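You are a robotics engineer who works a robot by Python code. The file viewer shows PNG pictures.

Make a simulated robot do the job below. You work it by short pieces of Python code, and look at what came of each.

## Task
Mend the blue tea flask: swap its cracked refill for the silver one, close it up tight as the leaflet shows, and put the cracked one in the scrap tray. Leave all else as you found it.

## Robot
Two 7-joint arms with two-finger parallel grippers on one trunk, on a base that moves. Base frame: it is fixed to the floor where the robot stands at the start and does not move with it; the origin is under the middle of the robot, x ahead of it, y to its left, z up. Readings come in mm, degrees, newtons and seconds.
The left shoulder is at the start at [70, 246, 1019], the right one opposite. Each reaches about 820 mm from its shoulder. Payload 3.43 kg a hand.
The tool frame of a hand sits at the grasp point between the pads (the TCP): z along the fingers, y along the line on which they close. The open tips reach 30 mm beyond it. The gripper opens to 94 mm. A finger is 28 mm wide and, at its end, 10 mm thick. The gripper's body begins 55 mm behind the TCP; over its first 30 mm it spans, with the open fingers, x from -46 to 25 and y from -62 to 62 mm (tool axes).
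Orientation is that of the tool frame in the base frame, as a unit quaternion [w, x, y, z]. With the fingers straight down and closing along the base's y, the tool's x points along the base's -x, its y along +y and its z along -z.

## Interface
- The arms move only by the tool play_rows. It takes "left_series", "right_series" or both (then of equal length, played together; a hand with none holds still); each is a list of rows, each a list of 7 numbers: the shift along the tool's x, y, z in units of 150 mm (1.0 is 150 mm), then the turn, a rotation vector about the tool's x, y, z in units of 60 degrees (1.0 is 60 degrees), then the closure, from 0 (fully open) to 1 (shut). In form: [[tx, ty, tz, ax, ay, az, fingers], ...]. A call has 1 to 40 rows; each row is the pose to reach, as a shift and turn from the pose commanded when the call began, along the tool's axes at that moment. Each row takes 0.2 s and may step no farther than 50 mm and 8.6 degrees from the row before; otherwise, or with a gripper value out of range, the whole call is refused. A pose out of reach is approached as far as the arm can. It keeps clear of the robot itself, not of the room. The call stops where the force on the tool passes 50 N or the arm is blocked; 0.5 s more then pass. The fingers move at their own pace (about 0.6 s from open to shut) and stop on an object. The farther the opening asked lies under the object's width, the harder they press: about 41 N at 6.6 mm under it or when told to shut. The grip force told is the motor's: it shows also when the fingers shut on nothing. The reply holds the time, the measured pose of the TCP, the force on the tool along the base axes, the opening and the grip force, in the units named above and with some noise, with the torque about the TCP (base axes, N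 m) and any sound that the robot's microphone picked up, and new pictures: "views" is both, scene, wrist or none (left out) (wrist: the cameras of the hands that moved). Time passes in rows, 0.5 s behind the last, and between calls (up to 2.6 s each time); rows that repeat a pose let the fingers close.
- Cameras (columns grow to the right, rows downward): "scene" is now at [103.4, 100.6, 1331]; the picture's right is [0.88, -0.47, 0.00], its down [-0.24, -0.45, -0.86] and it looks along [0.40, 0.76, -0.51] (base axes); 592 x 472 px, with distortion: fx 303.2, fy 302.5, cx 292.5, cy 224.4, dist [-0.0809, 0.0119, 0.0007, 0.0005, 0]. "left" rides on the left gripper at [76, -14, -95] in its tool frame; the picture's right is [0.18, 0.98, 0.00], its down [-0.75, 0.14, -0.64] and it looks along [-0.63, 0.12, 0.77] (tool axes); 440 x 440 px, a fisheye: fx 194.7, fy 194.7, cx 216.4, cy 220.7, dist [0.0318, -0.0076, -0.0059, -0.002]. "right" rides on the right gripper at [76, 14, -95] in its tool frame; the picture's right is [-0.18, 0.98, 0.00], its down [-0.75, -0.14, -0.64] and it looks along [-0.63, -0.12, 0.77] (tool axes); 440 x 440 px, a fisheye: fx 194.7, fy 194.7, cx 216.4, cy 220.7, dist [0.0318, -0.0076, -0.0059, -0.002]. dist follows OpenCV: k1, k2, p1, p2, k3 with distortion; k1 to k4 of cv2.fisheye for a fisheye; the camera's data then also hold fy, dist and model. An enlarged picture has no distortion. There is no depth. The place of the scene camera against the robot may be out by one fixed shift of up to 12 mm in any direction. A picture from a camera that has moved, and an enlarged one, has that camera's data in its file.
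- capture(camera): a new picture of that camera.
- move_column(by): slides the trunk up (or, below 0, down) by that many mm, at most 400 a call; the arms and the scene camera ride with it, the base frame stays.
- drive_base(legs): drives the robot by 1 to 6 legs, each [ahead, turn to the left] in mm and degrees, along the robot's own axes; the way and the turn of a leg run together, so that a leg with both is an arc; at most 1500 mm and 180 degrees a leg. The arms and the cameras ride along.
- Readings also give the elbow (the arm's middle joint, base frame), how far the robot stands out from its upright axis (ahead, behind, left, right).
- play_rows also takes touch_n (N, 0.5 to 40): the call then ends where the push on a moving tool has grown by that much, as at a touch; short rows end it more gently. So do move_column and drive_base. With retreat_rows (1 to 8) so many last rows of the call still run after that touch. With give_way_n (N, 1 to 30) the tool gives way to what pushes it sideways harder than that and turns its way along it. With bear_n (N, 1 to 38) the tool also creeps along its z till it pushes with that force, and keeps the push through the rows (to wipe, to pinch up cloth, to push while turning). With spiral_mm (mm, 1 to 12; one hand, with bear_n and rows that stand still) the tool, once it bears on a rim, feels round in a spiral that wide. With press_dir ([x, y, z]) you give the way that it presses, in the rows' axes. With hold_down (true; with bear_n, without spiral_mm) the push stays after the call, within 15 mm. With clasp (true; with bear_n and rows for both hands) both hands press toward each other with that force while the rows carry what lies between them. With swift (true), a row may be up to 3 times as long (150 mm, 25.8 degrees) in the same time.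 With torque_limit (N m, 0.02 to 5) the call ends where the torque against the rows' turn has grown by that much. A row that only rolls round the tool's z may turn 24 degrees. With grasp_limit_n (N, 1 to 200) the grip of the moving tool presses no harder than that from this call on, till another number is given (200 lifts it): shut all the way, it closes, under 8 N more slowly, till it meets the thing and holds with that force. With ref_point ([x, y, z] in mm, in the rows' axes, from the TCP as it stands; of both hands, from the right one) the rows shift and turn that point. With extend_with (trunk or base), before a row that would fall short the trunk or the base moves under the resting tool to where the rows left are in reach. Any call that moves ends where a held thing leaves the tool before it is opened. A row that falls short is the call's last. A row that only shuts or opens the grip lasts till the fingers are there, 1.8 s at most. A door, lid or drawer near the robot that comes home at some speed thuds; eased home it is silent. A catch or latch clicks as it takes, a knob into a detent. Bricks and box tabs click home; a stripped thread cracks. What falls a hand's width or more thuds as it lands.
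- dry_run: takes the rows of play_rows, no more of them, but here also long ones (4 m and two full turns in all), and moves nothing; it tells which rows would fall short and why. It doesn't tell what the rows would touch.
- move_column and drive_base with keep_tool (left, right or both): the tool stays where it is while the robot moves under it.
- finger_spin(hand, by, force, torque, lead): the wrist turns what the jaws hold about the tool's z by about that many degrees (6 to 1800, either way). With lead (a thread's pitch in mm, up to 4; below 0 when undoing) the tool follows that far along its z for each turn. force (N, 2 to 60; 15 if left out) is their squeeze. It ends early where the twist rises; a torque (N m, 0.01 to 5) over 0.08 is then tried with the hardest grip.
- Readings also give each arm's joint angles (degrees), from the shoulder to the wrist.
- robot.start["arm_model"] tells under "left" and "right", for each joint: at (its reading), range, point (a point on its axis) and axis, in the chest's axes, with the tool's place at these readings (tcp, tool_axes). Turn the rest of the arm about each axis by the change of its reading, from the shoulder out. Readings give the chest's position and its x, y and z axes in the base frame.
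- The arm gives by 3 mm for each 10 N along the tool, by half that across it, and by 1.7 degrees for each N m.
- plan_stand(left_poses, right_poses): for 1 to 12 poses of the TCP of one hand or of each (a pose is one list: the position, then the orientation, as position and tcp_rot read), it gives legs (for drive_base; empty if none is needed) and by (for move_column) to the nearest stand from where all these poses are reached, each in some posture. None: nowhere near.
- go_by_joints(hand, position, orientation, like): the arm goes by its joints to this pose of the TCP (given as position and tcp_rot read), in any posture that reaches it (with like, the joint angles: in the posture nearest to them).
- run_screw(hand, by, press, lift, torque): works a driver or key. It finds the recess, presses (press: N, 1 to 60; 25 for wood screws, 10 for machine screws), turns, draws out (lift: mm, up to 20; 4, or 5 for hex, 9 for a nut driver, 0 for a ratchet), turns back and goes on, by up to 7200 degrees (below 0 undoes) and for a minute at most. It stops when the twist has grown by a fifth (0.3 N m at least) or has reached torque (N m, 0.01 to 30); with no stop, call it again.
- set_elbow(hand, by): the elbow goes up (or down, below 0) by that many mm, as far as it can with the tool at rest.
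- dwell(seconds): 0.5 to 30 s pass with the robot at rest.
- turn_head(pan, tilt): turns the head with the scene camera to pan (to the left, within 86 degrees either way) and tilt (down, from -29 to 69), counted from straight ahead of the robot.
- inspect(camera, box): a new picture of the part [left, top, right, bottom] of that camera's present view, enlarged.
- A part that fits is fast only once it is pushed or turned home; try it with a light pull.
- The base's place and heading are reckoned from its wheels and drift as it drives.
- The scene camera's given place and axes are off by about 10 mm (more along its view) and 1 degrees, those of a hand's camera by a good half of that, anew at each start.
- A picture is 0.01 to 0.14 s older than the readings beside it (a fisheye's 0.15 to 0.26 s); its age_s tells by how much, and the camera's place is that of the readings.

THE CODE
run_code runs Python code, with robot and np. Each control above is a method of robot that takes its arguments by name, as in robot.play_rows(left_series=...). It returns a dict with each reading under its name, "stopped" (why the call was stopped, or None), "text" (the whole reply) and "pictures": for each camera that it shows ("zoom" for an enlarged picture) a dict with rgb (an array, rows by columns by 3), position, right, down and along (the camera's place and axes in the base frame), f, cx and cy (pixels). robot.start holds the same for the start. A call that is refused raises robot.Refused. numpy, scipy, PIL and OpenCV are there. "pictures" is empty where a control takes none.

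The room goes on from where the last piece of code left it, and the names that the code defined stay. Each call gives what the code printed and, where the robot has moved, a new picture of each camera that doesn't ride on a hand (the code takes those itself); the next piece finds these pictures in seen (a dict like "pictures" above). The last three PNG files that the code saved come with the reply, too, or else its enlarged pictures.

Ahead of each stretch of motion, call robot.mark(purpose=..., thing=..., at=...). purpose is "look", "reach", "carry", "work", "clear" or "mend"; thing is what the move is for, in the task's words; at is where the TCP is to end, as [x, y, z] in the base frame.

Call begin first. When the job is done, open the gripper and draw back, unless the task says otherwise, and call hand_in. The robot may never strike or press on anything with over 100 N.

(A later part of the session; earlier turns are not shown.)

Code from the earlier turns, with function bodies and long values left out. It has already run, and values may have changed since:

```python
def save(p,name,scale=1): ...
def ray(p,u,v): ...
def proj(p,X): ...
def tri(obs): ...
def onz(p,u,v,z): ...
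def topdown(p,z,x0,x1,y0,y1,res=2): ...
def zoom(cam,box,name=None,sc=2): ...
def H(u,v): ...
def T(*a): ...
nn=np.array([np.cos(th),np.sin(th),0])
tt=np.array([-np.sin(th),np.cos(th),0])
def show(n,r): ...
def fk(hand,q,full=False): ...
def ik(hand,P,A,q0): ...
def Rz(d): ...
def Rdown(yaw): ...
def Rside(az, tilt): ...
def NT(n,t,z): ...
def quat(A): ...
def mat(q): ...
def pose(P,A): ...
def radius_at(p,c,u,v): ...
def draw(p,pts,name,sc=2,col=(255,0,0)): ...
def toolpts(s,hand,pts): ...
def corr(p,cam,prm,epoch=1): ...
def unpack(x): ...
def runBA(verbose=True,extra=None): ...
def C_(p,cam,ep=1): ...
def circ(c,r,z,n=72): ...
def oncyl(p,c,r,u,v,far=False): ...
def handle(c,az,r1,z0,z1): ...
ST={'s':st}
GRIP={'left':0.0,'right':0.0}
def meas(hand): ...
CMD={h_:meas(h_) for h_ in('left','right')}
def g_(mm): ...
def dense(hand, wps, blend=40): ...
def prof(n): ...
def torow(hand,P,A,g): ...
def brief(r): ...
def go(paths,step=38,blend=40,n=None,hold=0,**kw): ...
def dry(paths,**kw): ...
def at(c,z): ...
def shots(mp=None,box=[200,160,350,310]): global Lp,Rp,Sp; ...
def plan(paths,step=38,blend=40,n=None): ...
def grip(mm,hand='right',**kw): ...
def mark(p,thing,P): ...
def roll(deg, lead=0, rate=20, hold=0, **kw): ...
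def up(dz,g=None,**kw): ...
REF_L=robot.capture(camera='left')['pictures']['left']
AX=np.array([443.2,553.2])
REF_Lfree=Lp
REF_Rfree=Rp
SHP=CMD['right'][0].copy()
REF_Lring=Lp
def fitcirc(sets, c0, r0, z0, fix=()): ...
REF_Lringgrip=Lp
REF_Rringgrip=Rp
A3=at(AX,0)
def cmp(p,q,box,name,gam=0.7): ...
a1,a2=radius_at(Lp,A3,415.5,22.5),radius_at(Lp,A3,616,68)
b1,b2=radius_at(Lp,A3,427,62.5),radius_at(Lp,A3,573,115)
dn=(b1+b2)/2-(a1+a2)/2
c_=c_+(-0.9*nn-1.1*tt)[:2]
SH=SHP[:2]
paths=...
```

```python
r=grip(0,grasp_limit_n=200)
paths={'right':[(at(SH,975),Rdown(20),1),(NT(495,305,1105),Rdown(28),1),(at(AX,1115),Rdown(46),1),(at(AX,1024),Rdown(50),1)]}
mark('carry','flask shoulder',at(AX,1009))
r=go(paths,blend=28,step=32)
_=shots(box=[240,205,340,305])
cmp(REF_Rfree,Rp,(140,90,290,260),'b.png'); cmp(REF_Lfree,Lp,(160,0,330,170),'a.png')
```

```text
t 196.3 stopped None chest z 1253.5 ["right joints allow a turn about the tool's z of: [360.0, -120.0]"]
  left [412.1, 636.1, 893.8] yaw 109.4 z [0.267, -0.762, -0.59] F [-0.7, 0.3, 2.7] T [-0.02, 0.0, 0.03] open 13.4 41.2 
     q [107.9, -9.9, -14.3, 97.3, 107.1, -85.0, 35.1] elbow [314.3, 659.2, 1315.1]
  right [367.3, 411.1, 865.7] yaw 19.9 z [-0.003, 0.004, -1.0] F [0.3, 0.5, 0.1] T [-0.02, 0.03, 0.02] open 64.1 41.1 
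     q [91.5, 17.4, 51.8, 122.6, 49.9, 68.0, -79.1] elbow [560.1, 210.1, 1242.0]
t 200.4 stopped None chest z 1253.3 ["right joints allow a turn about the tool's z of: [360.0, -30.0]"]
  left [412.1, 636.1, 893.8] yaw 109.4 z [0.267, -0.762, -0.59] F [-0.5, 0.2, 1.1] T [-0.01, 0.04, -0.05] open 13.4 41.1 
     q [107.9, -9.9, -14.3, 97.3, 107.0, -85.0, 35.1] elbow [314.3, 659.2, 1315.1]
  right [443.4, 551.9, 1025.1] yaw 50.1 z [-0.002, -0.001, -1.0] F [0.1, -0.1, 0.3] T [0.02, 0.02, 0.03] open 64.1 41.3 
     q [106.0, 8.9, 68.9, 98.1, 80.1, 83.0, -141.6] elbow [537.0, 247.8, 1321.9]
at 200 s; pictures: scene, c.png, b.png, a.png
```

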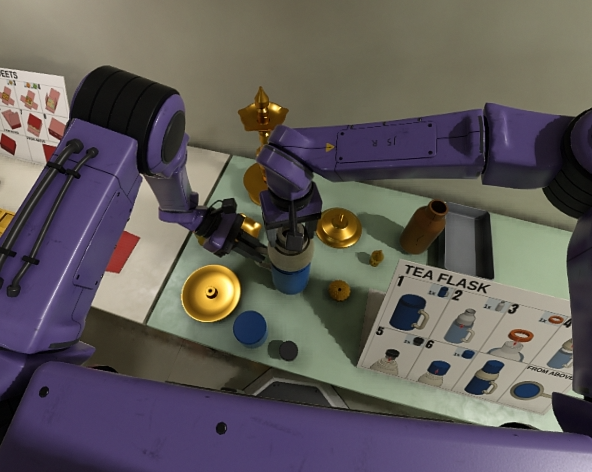

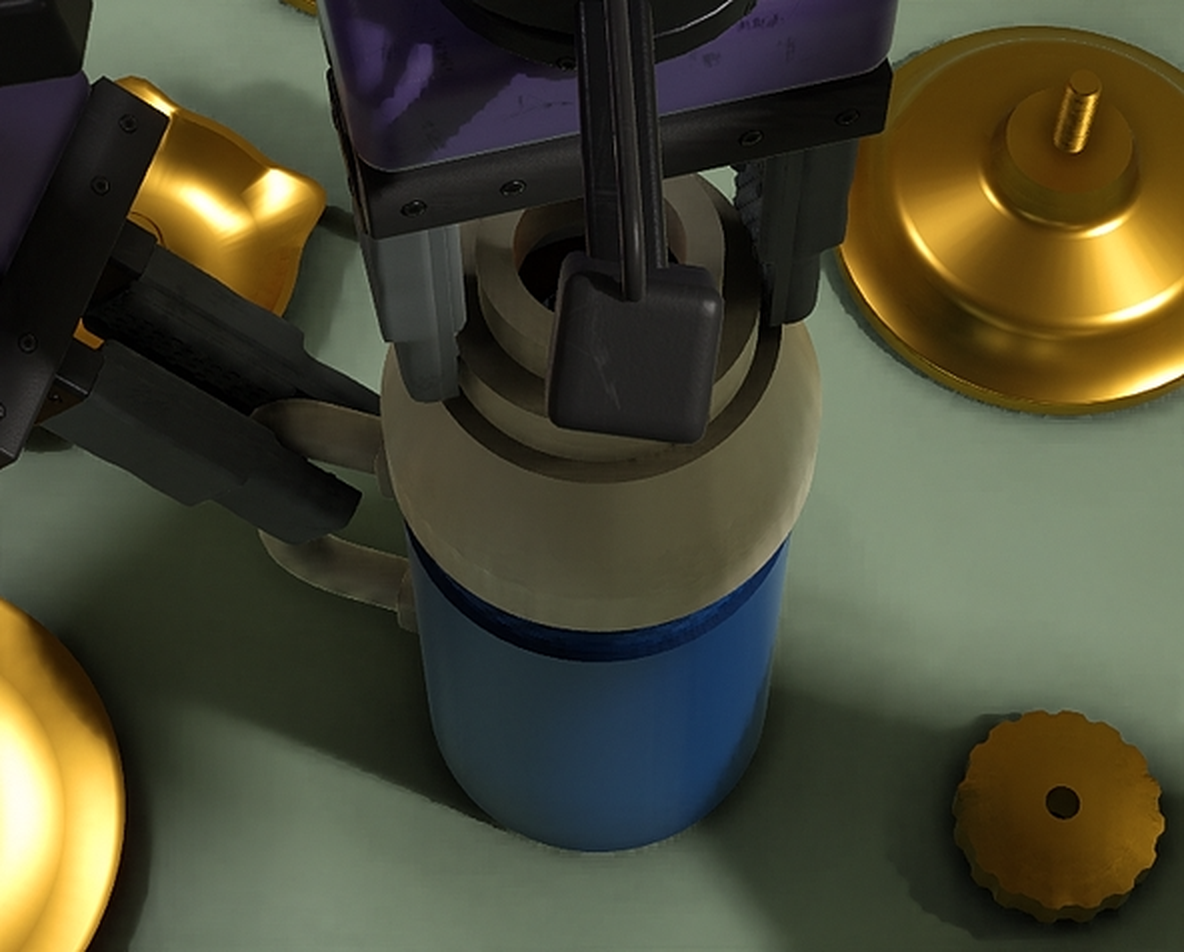

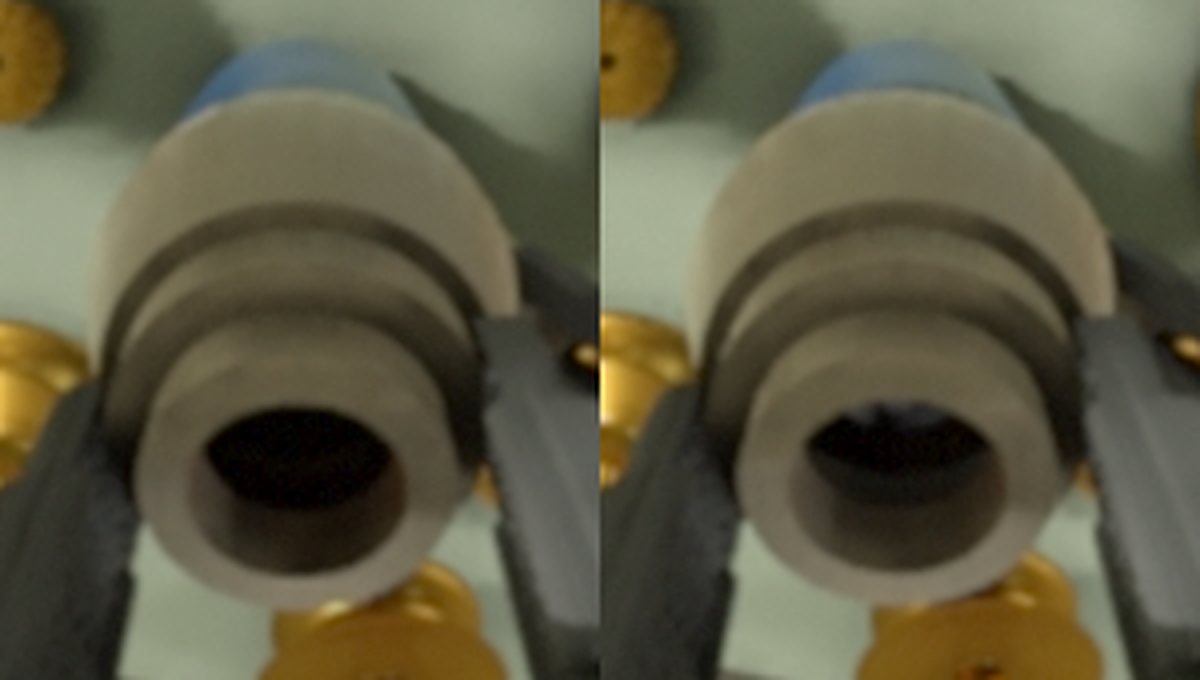

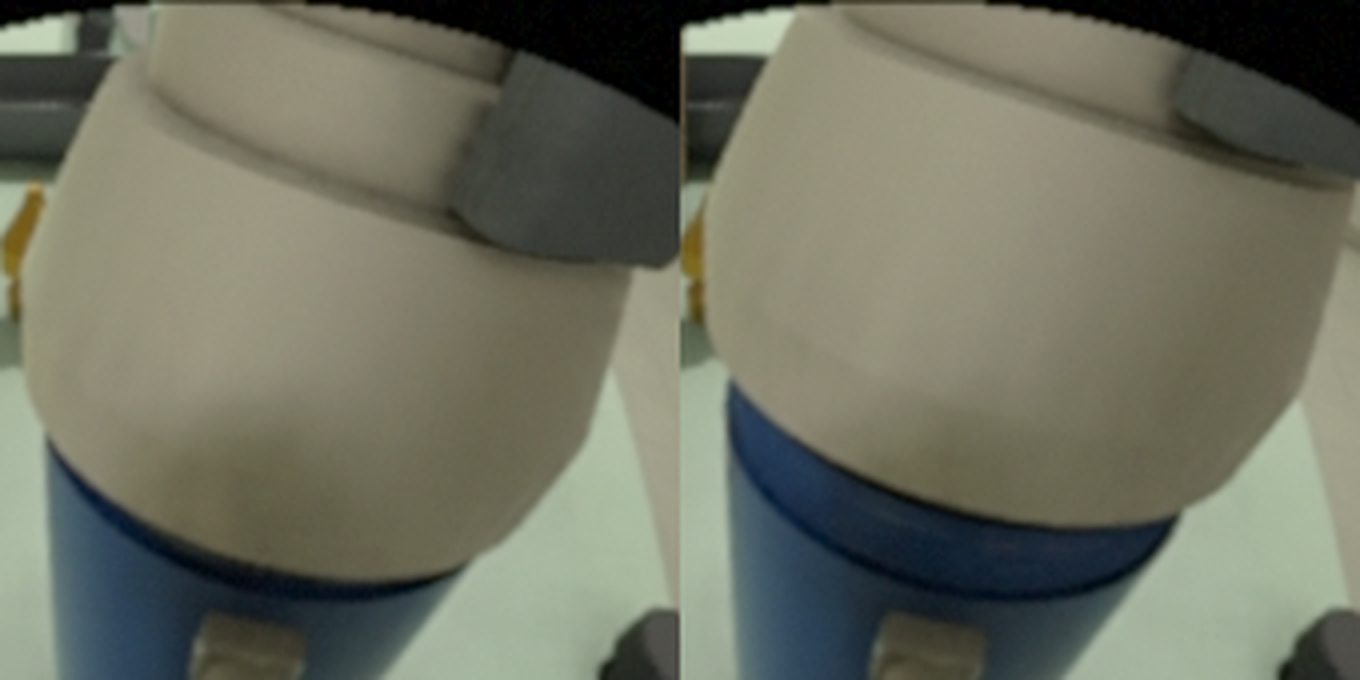

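```python
c_=AX+(0.6*tt)[:2]
r=go({'right':[(at(c_,1020),Rdown(50),1),(at(c_,1002),Rdown(50),1)]},step=3,blend=2,touch_n=5)
_=shots(box=[240,205,340,305])
cmp(REF_Rfree,Rp,(140,90,290,260),'b.png'); cmp(REF_Lfree,Lp,(160,0,330,170),'a.png')
```

```text
t 202.6 stopped stopped in row 8 (right hand): the force on the tool changed by as much as was asked; the commanded pose now lies on the row's line, as far along as the tool got chest z 1253.2 ["right joints allow a turn about the tool's z of: [360.0, -30.0]", "stopped in row 8 (right hand): the force on the tool changed by as much as was asked; the commanded pose now lies on the row's line, as far along as the tool got"]
  left [412.3, 636.0, 893.8] yaw 109.5 z [0.269, -0.762, -0.589] F [0.2, 1.0, 0.0] T [-0.2, -0.17, 0.01] open 13.4 41.2 
     q [107.9, -9.9, -14.3, 97.3, 107.1, -84.9, 35.1] elbow [314.3, 659.2, 1315.1]
  right [442.9, 553.4, 1009.9] yaw 50.1 z [-0.003, 0.001, -1.0] F [0.6, -1.6, 1.0] T [0.23, 0.17, 0.01] open 64.1 41.4 
     q [104.5, 8.4, 68.0, 97.6, 79.2, 81.5, -140.8] elbow [536.4, 254.1, 1313.3]
at 203 s; pictures: scene, c.png, b.png, a.png
```

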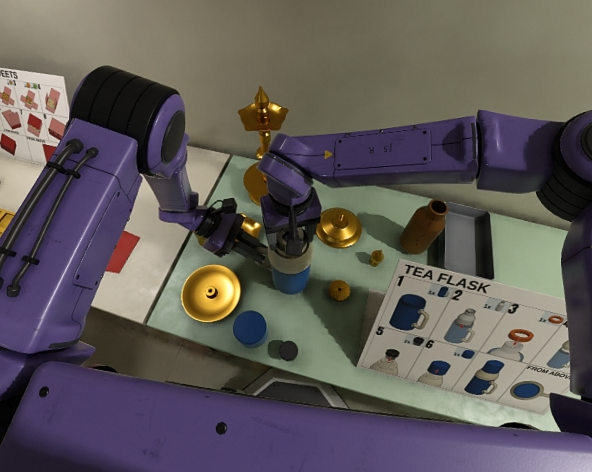

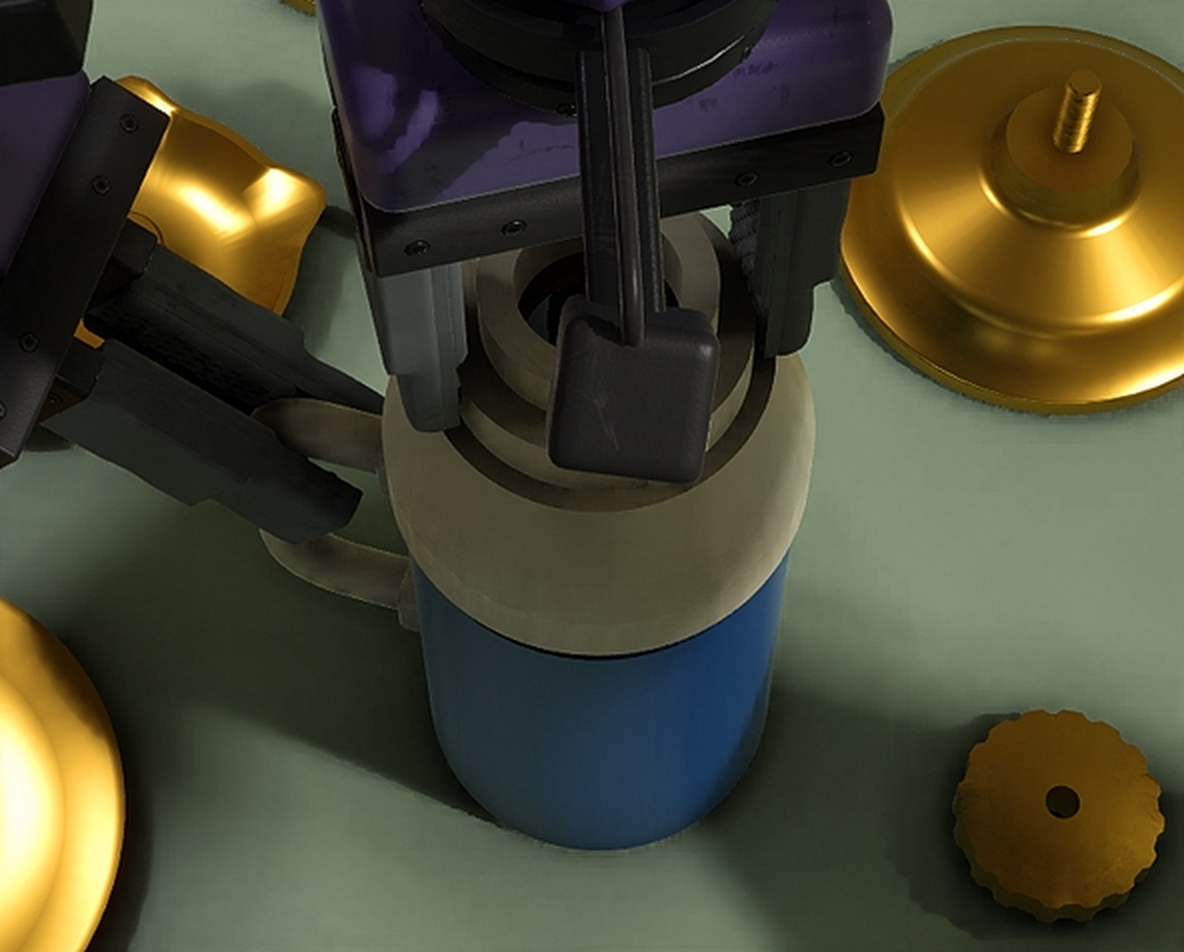

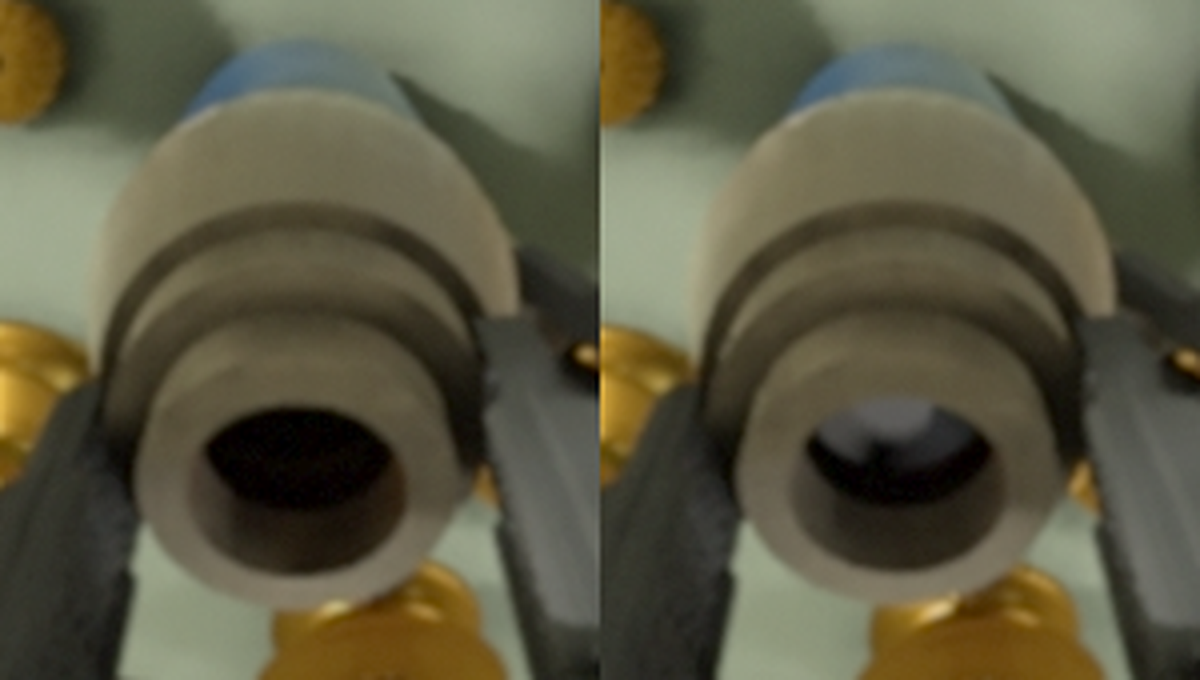

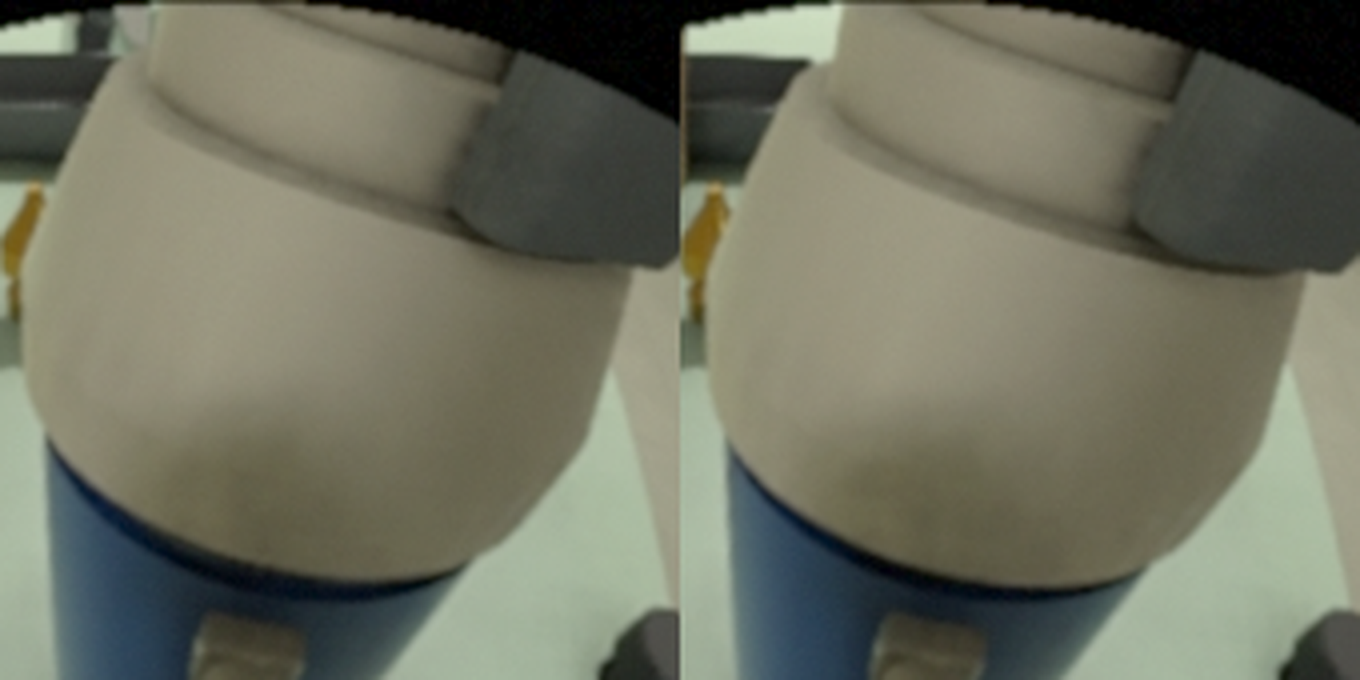

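```python
def roll(deg,lead=0,rate=20,hold=0,push=0,**kw):
    P0,A0=CMD['right']; n=1
    while np.diff(np.r_[0,prof(n)]).max()*abs(deg)>rate: n+=1
    rows=[[0,0,(push-lead*a/360)/150,0,0,-a/60,GRIP['right']] for a in (prof(n)*deg).tolist()]
    rows+=[rows[-1]]*hold
    r=robot.play_rows(right_series=rows,**kw); ST['s']=r
    if r['stopped'] or 'bear_n' in kw or 'give_way_n' in kw: CMD['right']=meas('right')
    else: CMD['right']=(P0+A0[:,2]*(push-lead*deg/360),A0@Rz(-deg))
    brief(r); return r
mark('work','screw the shoulder on',at(AX,1000))
r=roll(-300,3,rate=16,push=1.0,hold=2,torque_limit=0.6); tot=300
_=shots(box=[240,205,340,305])
cmp(REF_Lfree,Lp,(160,0,330,170),'a.png')
```

```text
t 207.4 stopped None chest z 1254.0 ["right joints allow a turn about the tool's z of: [70.0, -330.0]"]
  left [412.4, 636.1, 893.9] yaw 109.3 z [0.266, -0.762, -0.59] F [0.3, 1.3, 0.6] T [-0.32, -0.25, -0.03] open 13.4 41.5 
     q [107.8, -9.9, -14.3, 97.2, 107.1, -84.9, 35.0] elbow [314.3, 659.2, 1315.1]
  right [442.6, 553.4, 1007.8] yaw 110.0 z [-0.001, -0.002, -1.0] F [0.7, -0.4, 4.2] T [0.13, 0.31, 0.0] open 64.1 41.0 
     q [81.9, 12.7, 89.0, 97.5, 47.8, 107.2, 149.5] elbow [549.3, 237.2, 1213.9]
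at 207 s; pictures: scene, b.png, c.png, a.png
```

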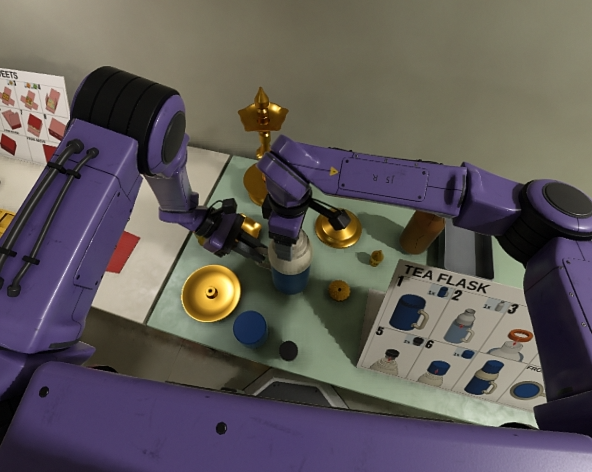

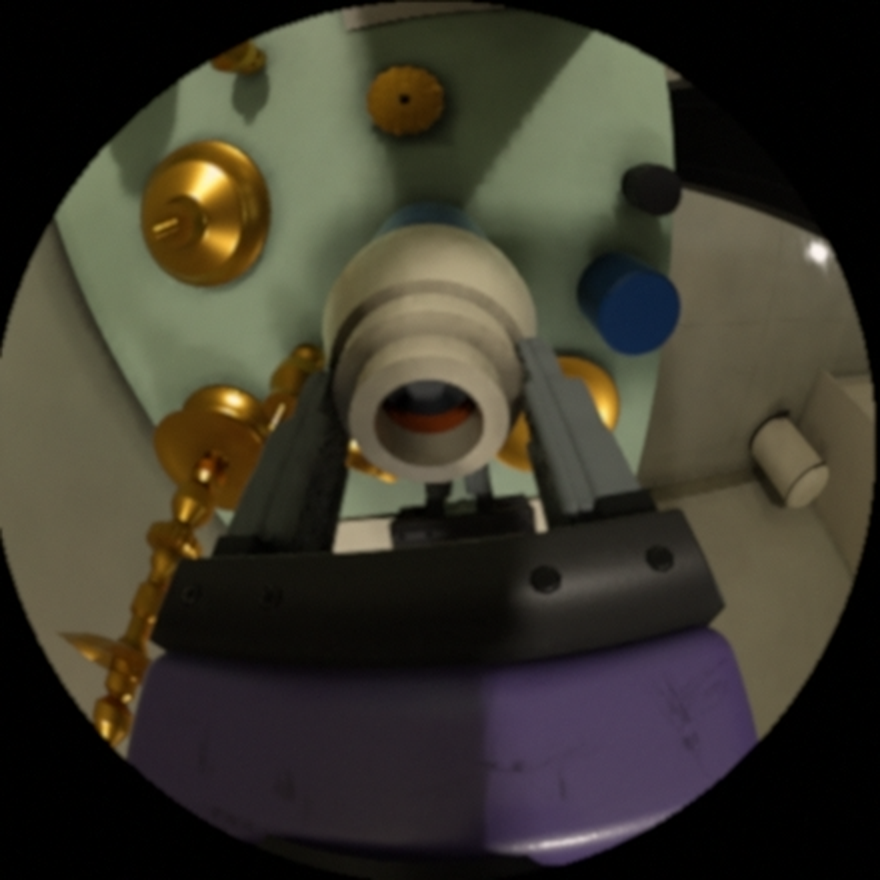

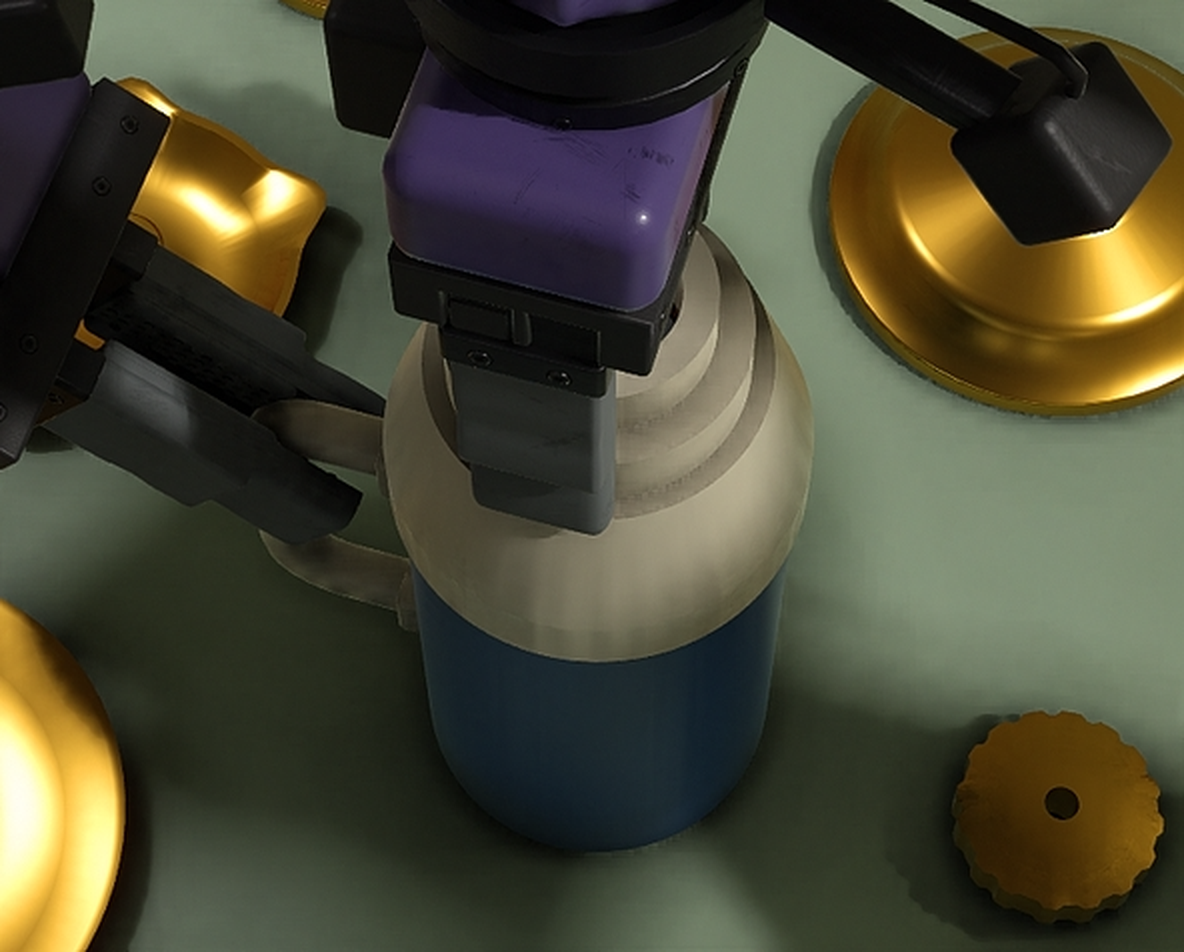

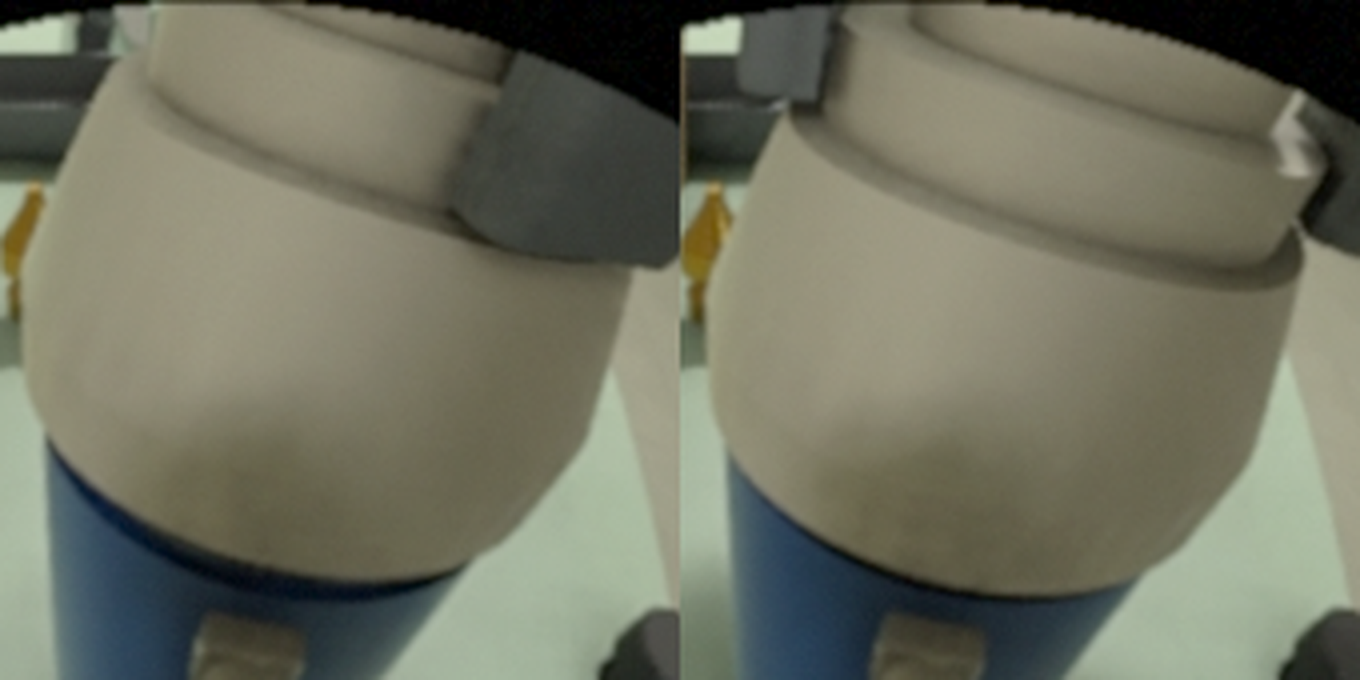

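```python
def regrip(op,back=300,dz=0):
    r=up(dz,g_(op),n=1,hold=1) if dz else grip(op)
    r=roll(back,0,rate=23.5)
    return grip(0)
r=regrip(80,dz=1.0)
r=roll(-300,3,rate=20,hold=2,torque_limit=0.6); tot+=300
if not r['stopped']:
    r=regrip(80)
    r=roll(-300,3,rate=18,hold=2,torque_limit=0.6); tot+=300
_=shots(box=[240,205,340,305])
cmp(REF_L,Lp,(160,0,330,170),'a.png')
```

```text
t 207.9 stopped None chest z 1253.9 ["right joints allow a turn about the tool's z of: [70.0, -330.0]"]
  left [412.4, 636.1, 893.8] yaw 109.5 z [0.267, -0.763, -0.588] F [-0.1, 0.2, 0.9] T [0.02, 0.0, 0.03] open 13.4 41.0 
     q [107.8, -9.9, -14.3, 97.3, 107.1, -84.9, 35.0] elbow [314.3, 659.2, 1315.1]
  right [442.7, 553.5, 1007.4] yaw 109.6 z [-0.005, -0.007, -1.0] F [-0.9, 0.5, -0.5] T [0.01, -0.01, -0.05] open 79.9 0.0 
     q [81.8, 12.7, 89.0, 97.4, 47.8, 107.2, 149.6] elbow [547.8, 235.0, 1213.5]
t 211.7 stopped None chest z 1254.0 ["right joints allow a turn about the tool's z of: [360.0, -30.0]"]
  left [412.4, 636.1, 893.8] yaw 109.5 z [0.267, -0.763, -0.588] F [0.1, -0.2, 1.2] T [0.03, 0.01, 0.01] open 13.4 41.0 
     q [107.8, -9.9, -14.3, 97.2, 107.1, -84.9, 35.1] elbow [314.3, 659.2, 1315.1]
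  right [442.7, 553.8, 1007.8] yaw 50.2 z [0.001, 0.003, -1.0] F [-0.2, 0.6, -0.1] T [-0.01, 0.02, 0.01] open 79.9 0.0 
     q [105.0, 7.9, 67.0, 97.7, 80.0, 80.3, -140.1] elbow [534.8, 253.6, 1316.3]
t 212.6 stopped None chest z 1254.0 ["right joints allow a turn about the tool's z of: [360.0, -30.0]"]
  left [412.3, 636.2, 893.8] yaw 109.5 z [0.266, -0.763, -0.589] F [-0.6, 1.9, 0.2] T [0.05, 0.03, -0.04] open 13.4 41.4 
     q [107.8, -9.9, -14.3, 97.2, 107.0, -85.0, 35.1] elbow [314.3, 659.2, 1315.1]
  right [443.2, 553.5, 1008.0] yaw 50.2 z [0.001, 0.003, -1.0] F [1.4, -0.8, 0.1] T [0.0, 0.05, 0.04] open 64.8 40.7 
     q [105.0, 8.0, 67.0, 97.7, 80.0, 80.3, -140.2] elbow [534.2, 252.9, 1319.6]
t 216.7 stopped None chest z 1253.0 ["right joints allow a turn about the tool's z of: [80.0, -330.0]"]
  left [412.6, 636.1, 893.8] yaw 109.6 z [0.266, -0.761, -0.592] F [1.7, 1.1, 1.5] T [0.26, 0.17, 0.01] open 13.4 41.0 
     q [108.1, -9.9, -14.3, 97.5, 107.1, -84.9, 35.2] elbow [314.3, 659.2, 1315.1]
  right [442.8, 553.9, 1006.1] yaw 110.0 z [-0.001, -0.004, -1.0] F [-1.2, 0.7, 1.2] T [-0.14, -0.07, -0.01] open 64.8 40.8 
     q [82.2, 12.7, 88.6, 97.4, 48.2, 106.6, 149.8] elbow [548.8, 237.5, 1212.6]
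t 217.3 stopped None chest z 1253.0 ["right joints allow a turn about the tool's z of: [80.0, -330.0]"]
  left [412.6, 636.1, 893.8] yaw 109.5 z [0.264, -0.762, -0.591] F [0.9, 0.1, 0.8] T [0.09, 0.03, 0.06] open 13.4 40.8 
     q [108.1, -9.9, -14.3, 97.5, 107.1, -84.9, 35.1] elbow [314.3, 659.2, 1315.1]
  right [443.1, 554.0, 1005.9] yaw 109.8 z [-0.003, -0.0, -1.0] F [0.9, -0.1, -0.2] T [0.02, -0.04, 0.01] open 80.1 0.1 
     q [82.2, 12.7, 88.6, 97.4, 48.2, 106.6, 149.8] elbow [548.8, 237.5, 1212.6]
t 221.0 stopped None chest z 1253.0 ["right joints allow a turn about the tool's z of: [360.0, -30.0]"]
  left [412.6, 636.1, 893.8] yaw 109.5 z [0.266, -0.763, -0.589] F [-0.2, 0.0, 2.1] T [0.06, 0.04, 0.07] open 13.4 40.8 
     q [108.1, -9.9, -14.3, 97.5, 107.1, -84.9, 35.1] elbow [314.3, 659.2, 1315.1]
  right [443.1, 553.0, 1004.3] yaw 50.1 z [0.003, 0.004, -1.0] F [0.4, 0.2, -0.1] T [0.03, -0.02, 0.01] open 80.1 0.0 
     q [104.9, 7.9, 66.8, 97.7, 80.1, 79.9, -140.0] elbow [536.7, 251.8, 1316.5]
t 222.0 stopped None chest z 1253.0 ["right joints allow a turn about the tool's z of: [360.0, -30.0]"]
  left [412.4, 636.2, 893.8] yaw 109.3 z [0.265, -0.763, -0.589] F [0.7, 1.4, -0.1] T [0.0, 0.06, 0.04] open 13.4 40.9 
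     q [108.0, -9.9, -14.3, 97.4, 107.0, -85.0, 35.1] elbow [314.3, 659.2, 1315.1]
  right [443.2, 552.9, 1004.3] yaw 50.1 z [0.002, 0.001, -1.0] F [-0.7, -0.6, 0.2] T [-0.01, 0.0, 0.03] open 64.5 40.9 
     q [105.0, 7.9, 66.7, 97.7, 80.1, 79.9, -139.9] elbow [536.7, 251.8, 1316.5]
t 227.1 stopped None chest z 1253.1 ["right joints allow a turn about the tool's z of: [80.0, -330.0]"]
  left [413.8, 636.8, 892.1] yaw 109.5 z [0.269, -0.762, -0.589] F [1.5, -0.1, 1.1] T [-0.04, -0.04, 0.05] open 13.4 41.1 
     q [107.9, -9.9, -14.2, 97.3, 107.1, -84.8, 35.0] elbow [314.3, 659.2, 1315.1]
  right [442.8, 553.5, 1002.6] yaw 110.0 z [-0.001, -0.002, -1.0] F [-0.9, 0.6, -0.1] T [0.1, 0.03, -0.03] open 64.5 41.8 
     q [82.5, 12.7, 87.6, 97.4, 49.0, 105.3, 150.3] elbow [547.9, 236.5, 1213.9]
at 227 s; pictures: scene, b.png, c.png, a.png
```

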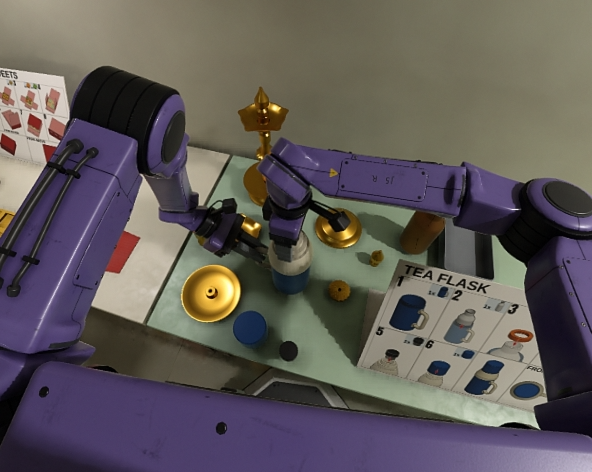

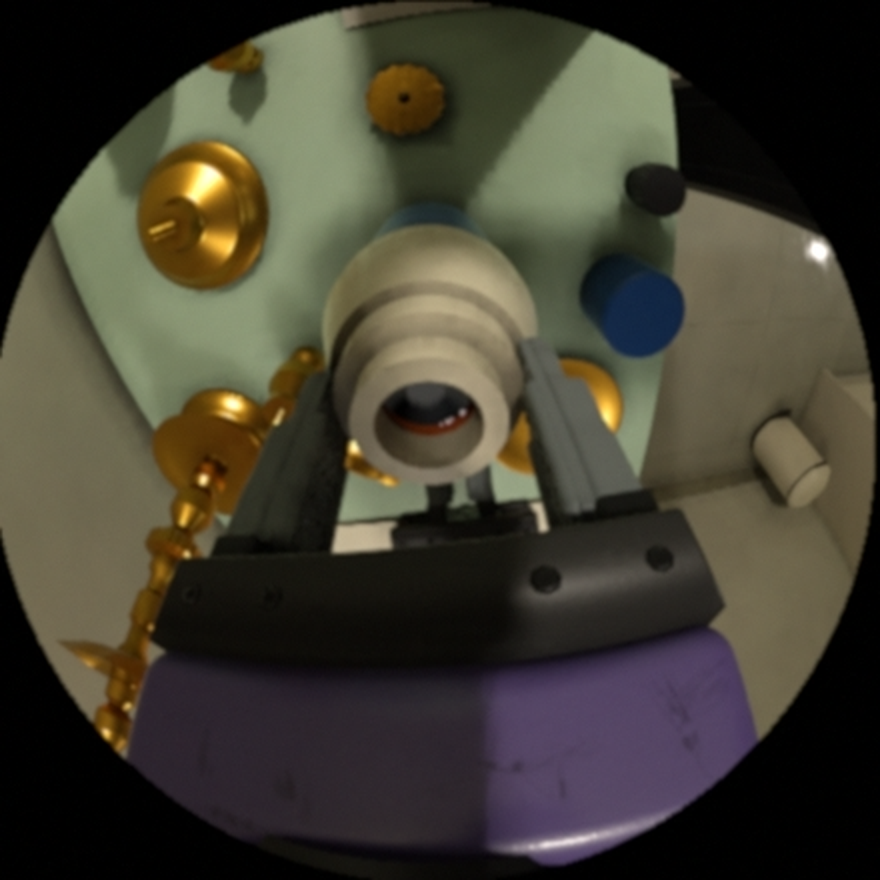

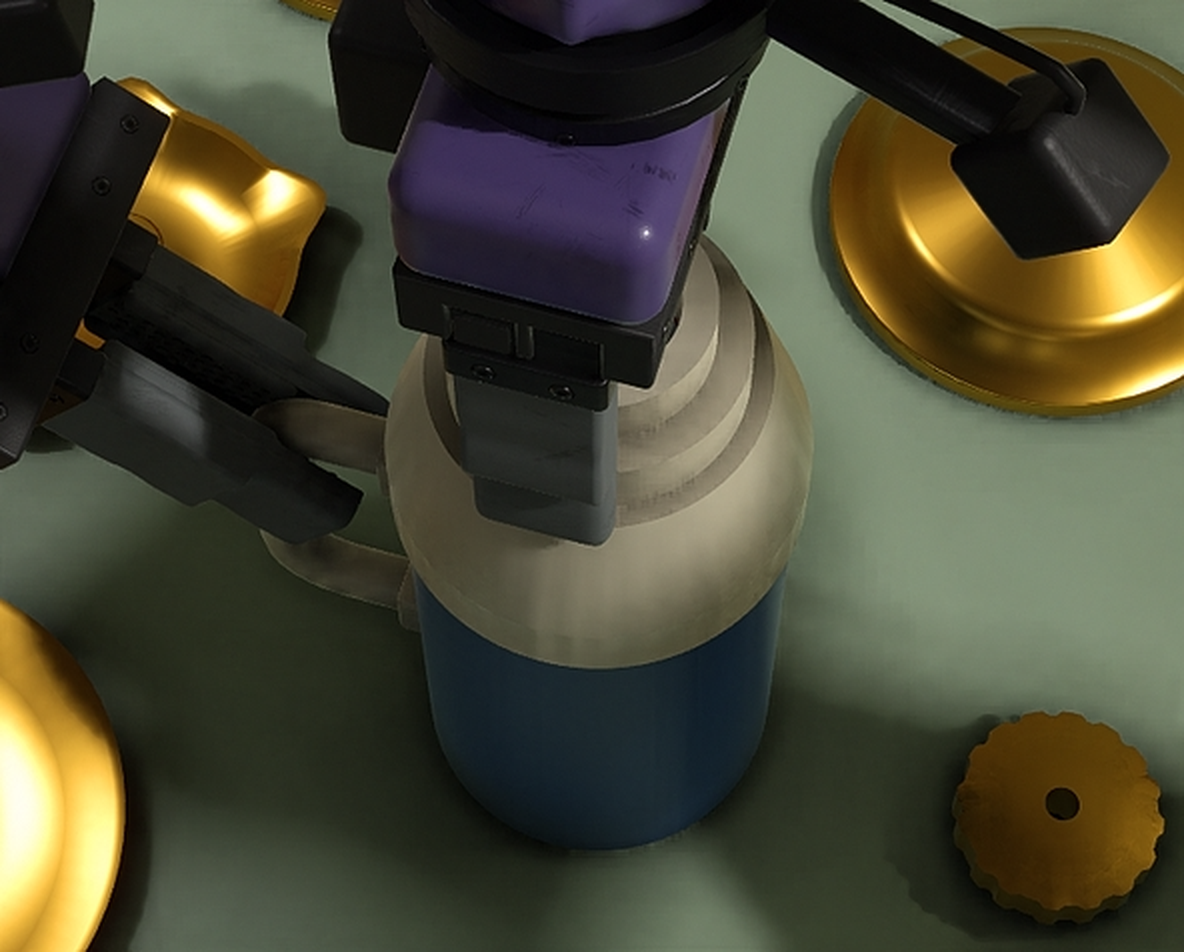

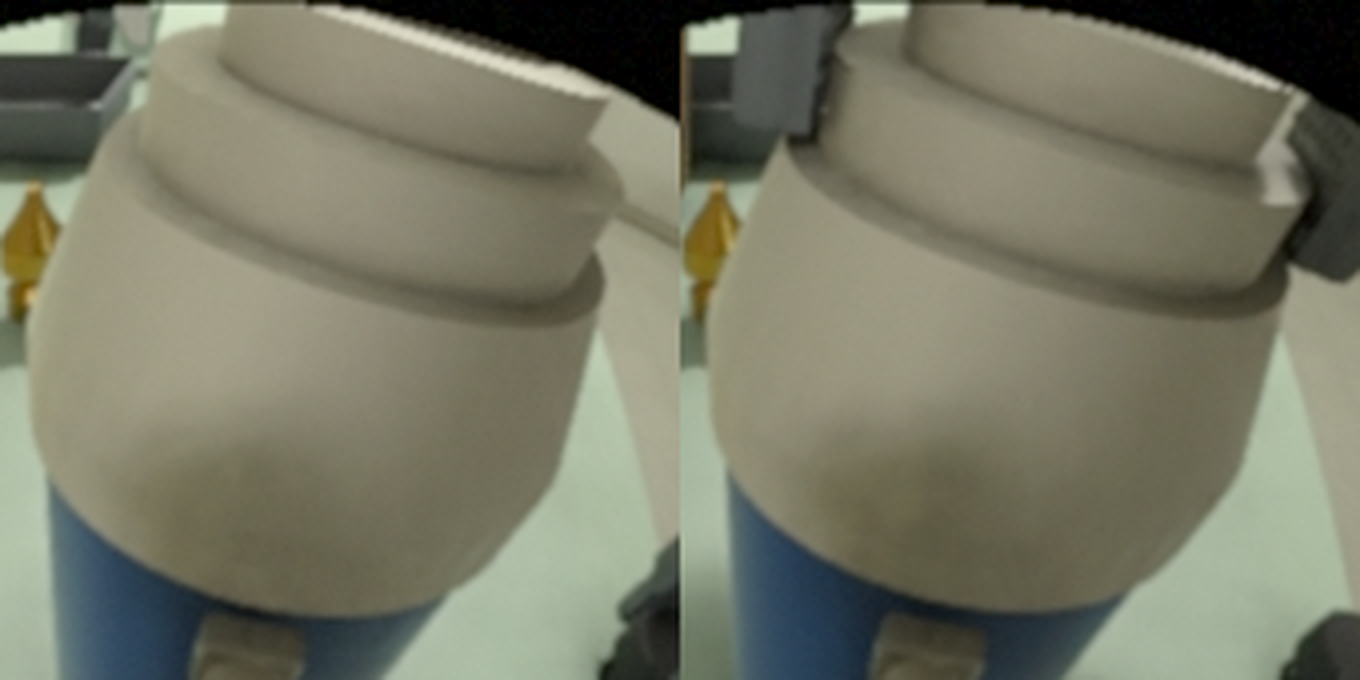

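```python
r=regrip(80,back=270)
r=roll(-260,3,rate=8,hold=0,torque_limit=0.6)
_=shots(box=[240,205,340,305])
cmp(REF_L,Lp,(160,0,330,170),'a.png')
```

```text
t 228.4 stopped None chest z 1253.1 ["right joints allow a turn about the tool's z of: [80.0, -330.0]"]
  left [413.7, 636.7, 892.1] yaw 109.5 z [0.269, -0.76, -0.592] F [1.5, 0.6, 0.2] T [0.04, 0.05, 0.03] open 13.4 41.0 
     q [107.9, -9.9, -14.3, 97.3, 107.1, -84.8, 35.1] elbow [314.3, 659.2, 1315.1]
  right [442.9, 552.7, 1002.7] yaw 110.0 z [-0.001, -0.002, -1.0] F [0.3, -0.3, -0.4] T [0.04, 0.01, -0.02] open 79.4 0.1 
     q [82.5, 12.8, 87.7, 97.5, 49.1, 105.4, 150.3] elbow [549.4, 231.8, 1213.5]
t 231.5 stopped None chest z 1253.1 ["right joints allow a turn about the tool's z of: [350.0, -60.0]"]
  left [413.7, 636.7, 892.1] yaw 109.6 z [0.266, -0.761, -0.592] F [0.8, 1.0, 1.0] T [0.08, -0.02, 0.02] open 13.4 41.2 
     q [107.9, -9.9, -14.3, 97.3, 107.1, -84.8, 35.1] elbow [314.3, 659.2, 1315.1]
  right [443.6, 554.1, 1001.9] yaw 20.1 z [-0.003, 0.004, -1.0] F [-0.2, -0.6, 0.0] T [0.05, -0.02, 0.02] open 79.4 0.0 
     q [103.6, 8.4, 67.3, 97.8, 78.5, 80.3, -109.8] elbow [537.2, 253.4, 1312.3]
t 232.5 stopped None chest z 1253.1 ["right joints allow a turn about the tool's z of: [350.0, -60.0]"]
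  left [413.6, 636.8, 892.1] yaw 109.5 z [0.269, -0.762, -0.589] F [0.3, 1.3, 1.2] T [0.04, 0.02, 0.06] open 13.4 40.7 
     q [107.9, -9.8, -14.3, 97.3, 107.1, -84.8, 35.1] elbow [314.3, 659.2, 1315.1]
  right [443.8, 554.1, 1002.1] yaw 20.1 z [-0.003, 0.004, -1.0] F [-0.9, -1.1, 0.9] T [0.04, -0.02, -0.02] open 64.7 41.3 
     q [103.7, 8.3, 67.3, 97.8, 78.6, 80.4, -110.0] elbow [539.6, 248.0, 1309.3]
t 238.1 stopped stopped in row 26 (right hand): the torque grew by the amount asked; the commanded pose is now the measured one chest z 1252.6 ["right joints allow a turn about the tool's z of: [160.0, -240.0]", 'stopped in row 26 (right hand): the torque grew by the amount asked; the commanded pose is now the measured one']
  left [413.5, 637.2, 892.2] yaw 108.4 z [0.265, -0.765, -0.587] F [-3.2, -1.4, -0.3] T [0.06, -0.22, 0.13] open 13.5 40.9 
     q [107.8, -9.7, -14.3, 97.1, 106.8, -85.1, 34.9] elbow [313.3, 661.5, 1314.9]
  right [442.3, 553.3, 1001.0] yaw -164.6 z [-0.001, -0.004, -1.0] F [1.0, 0.2, -0.3] T [0.09, -0.01, -0.33] open 65.0 40.4 
     q [91.4, 11.6, 78.9, 97.4, 61.6, 94.9, 70.2] elbow [550.2, 240.7, 1255.3]
at 238 s; pictures: scene, b.png, c.png, a.png
```

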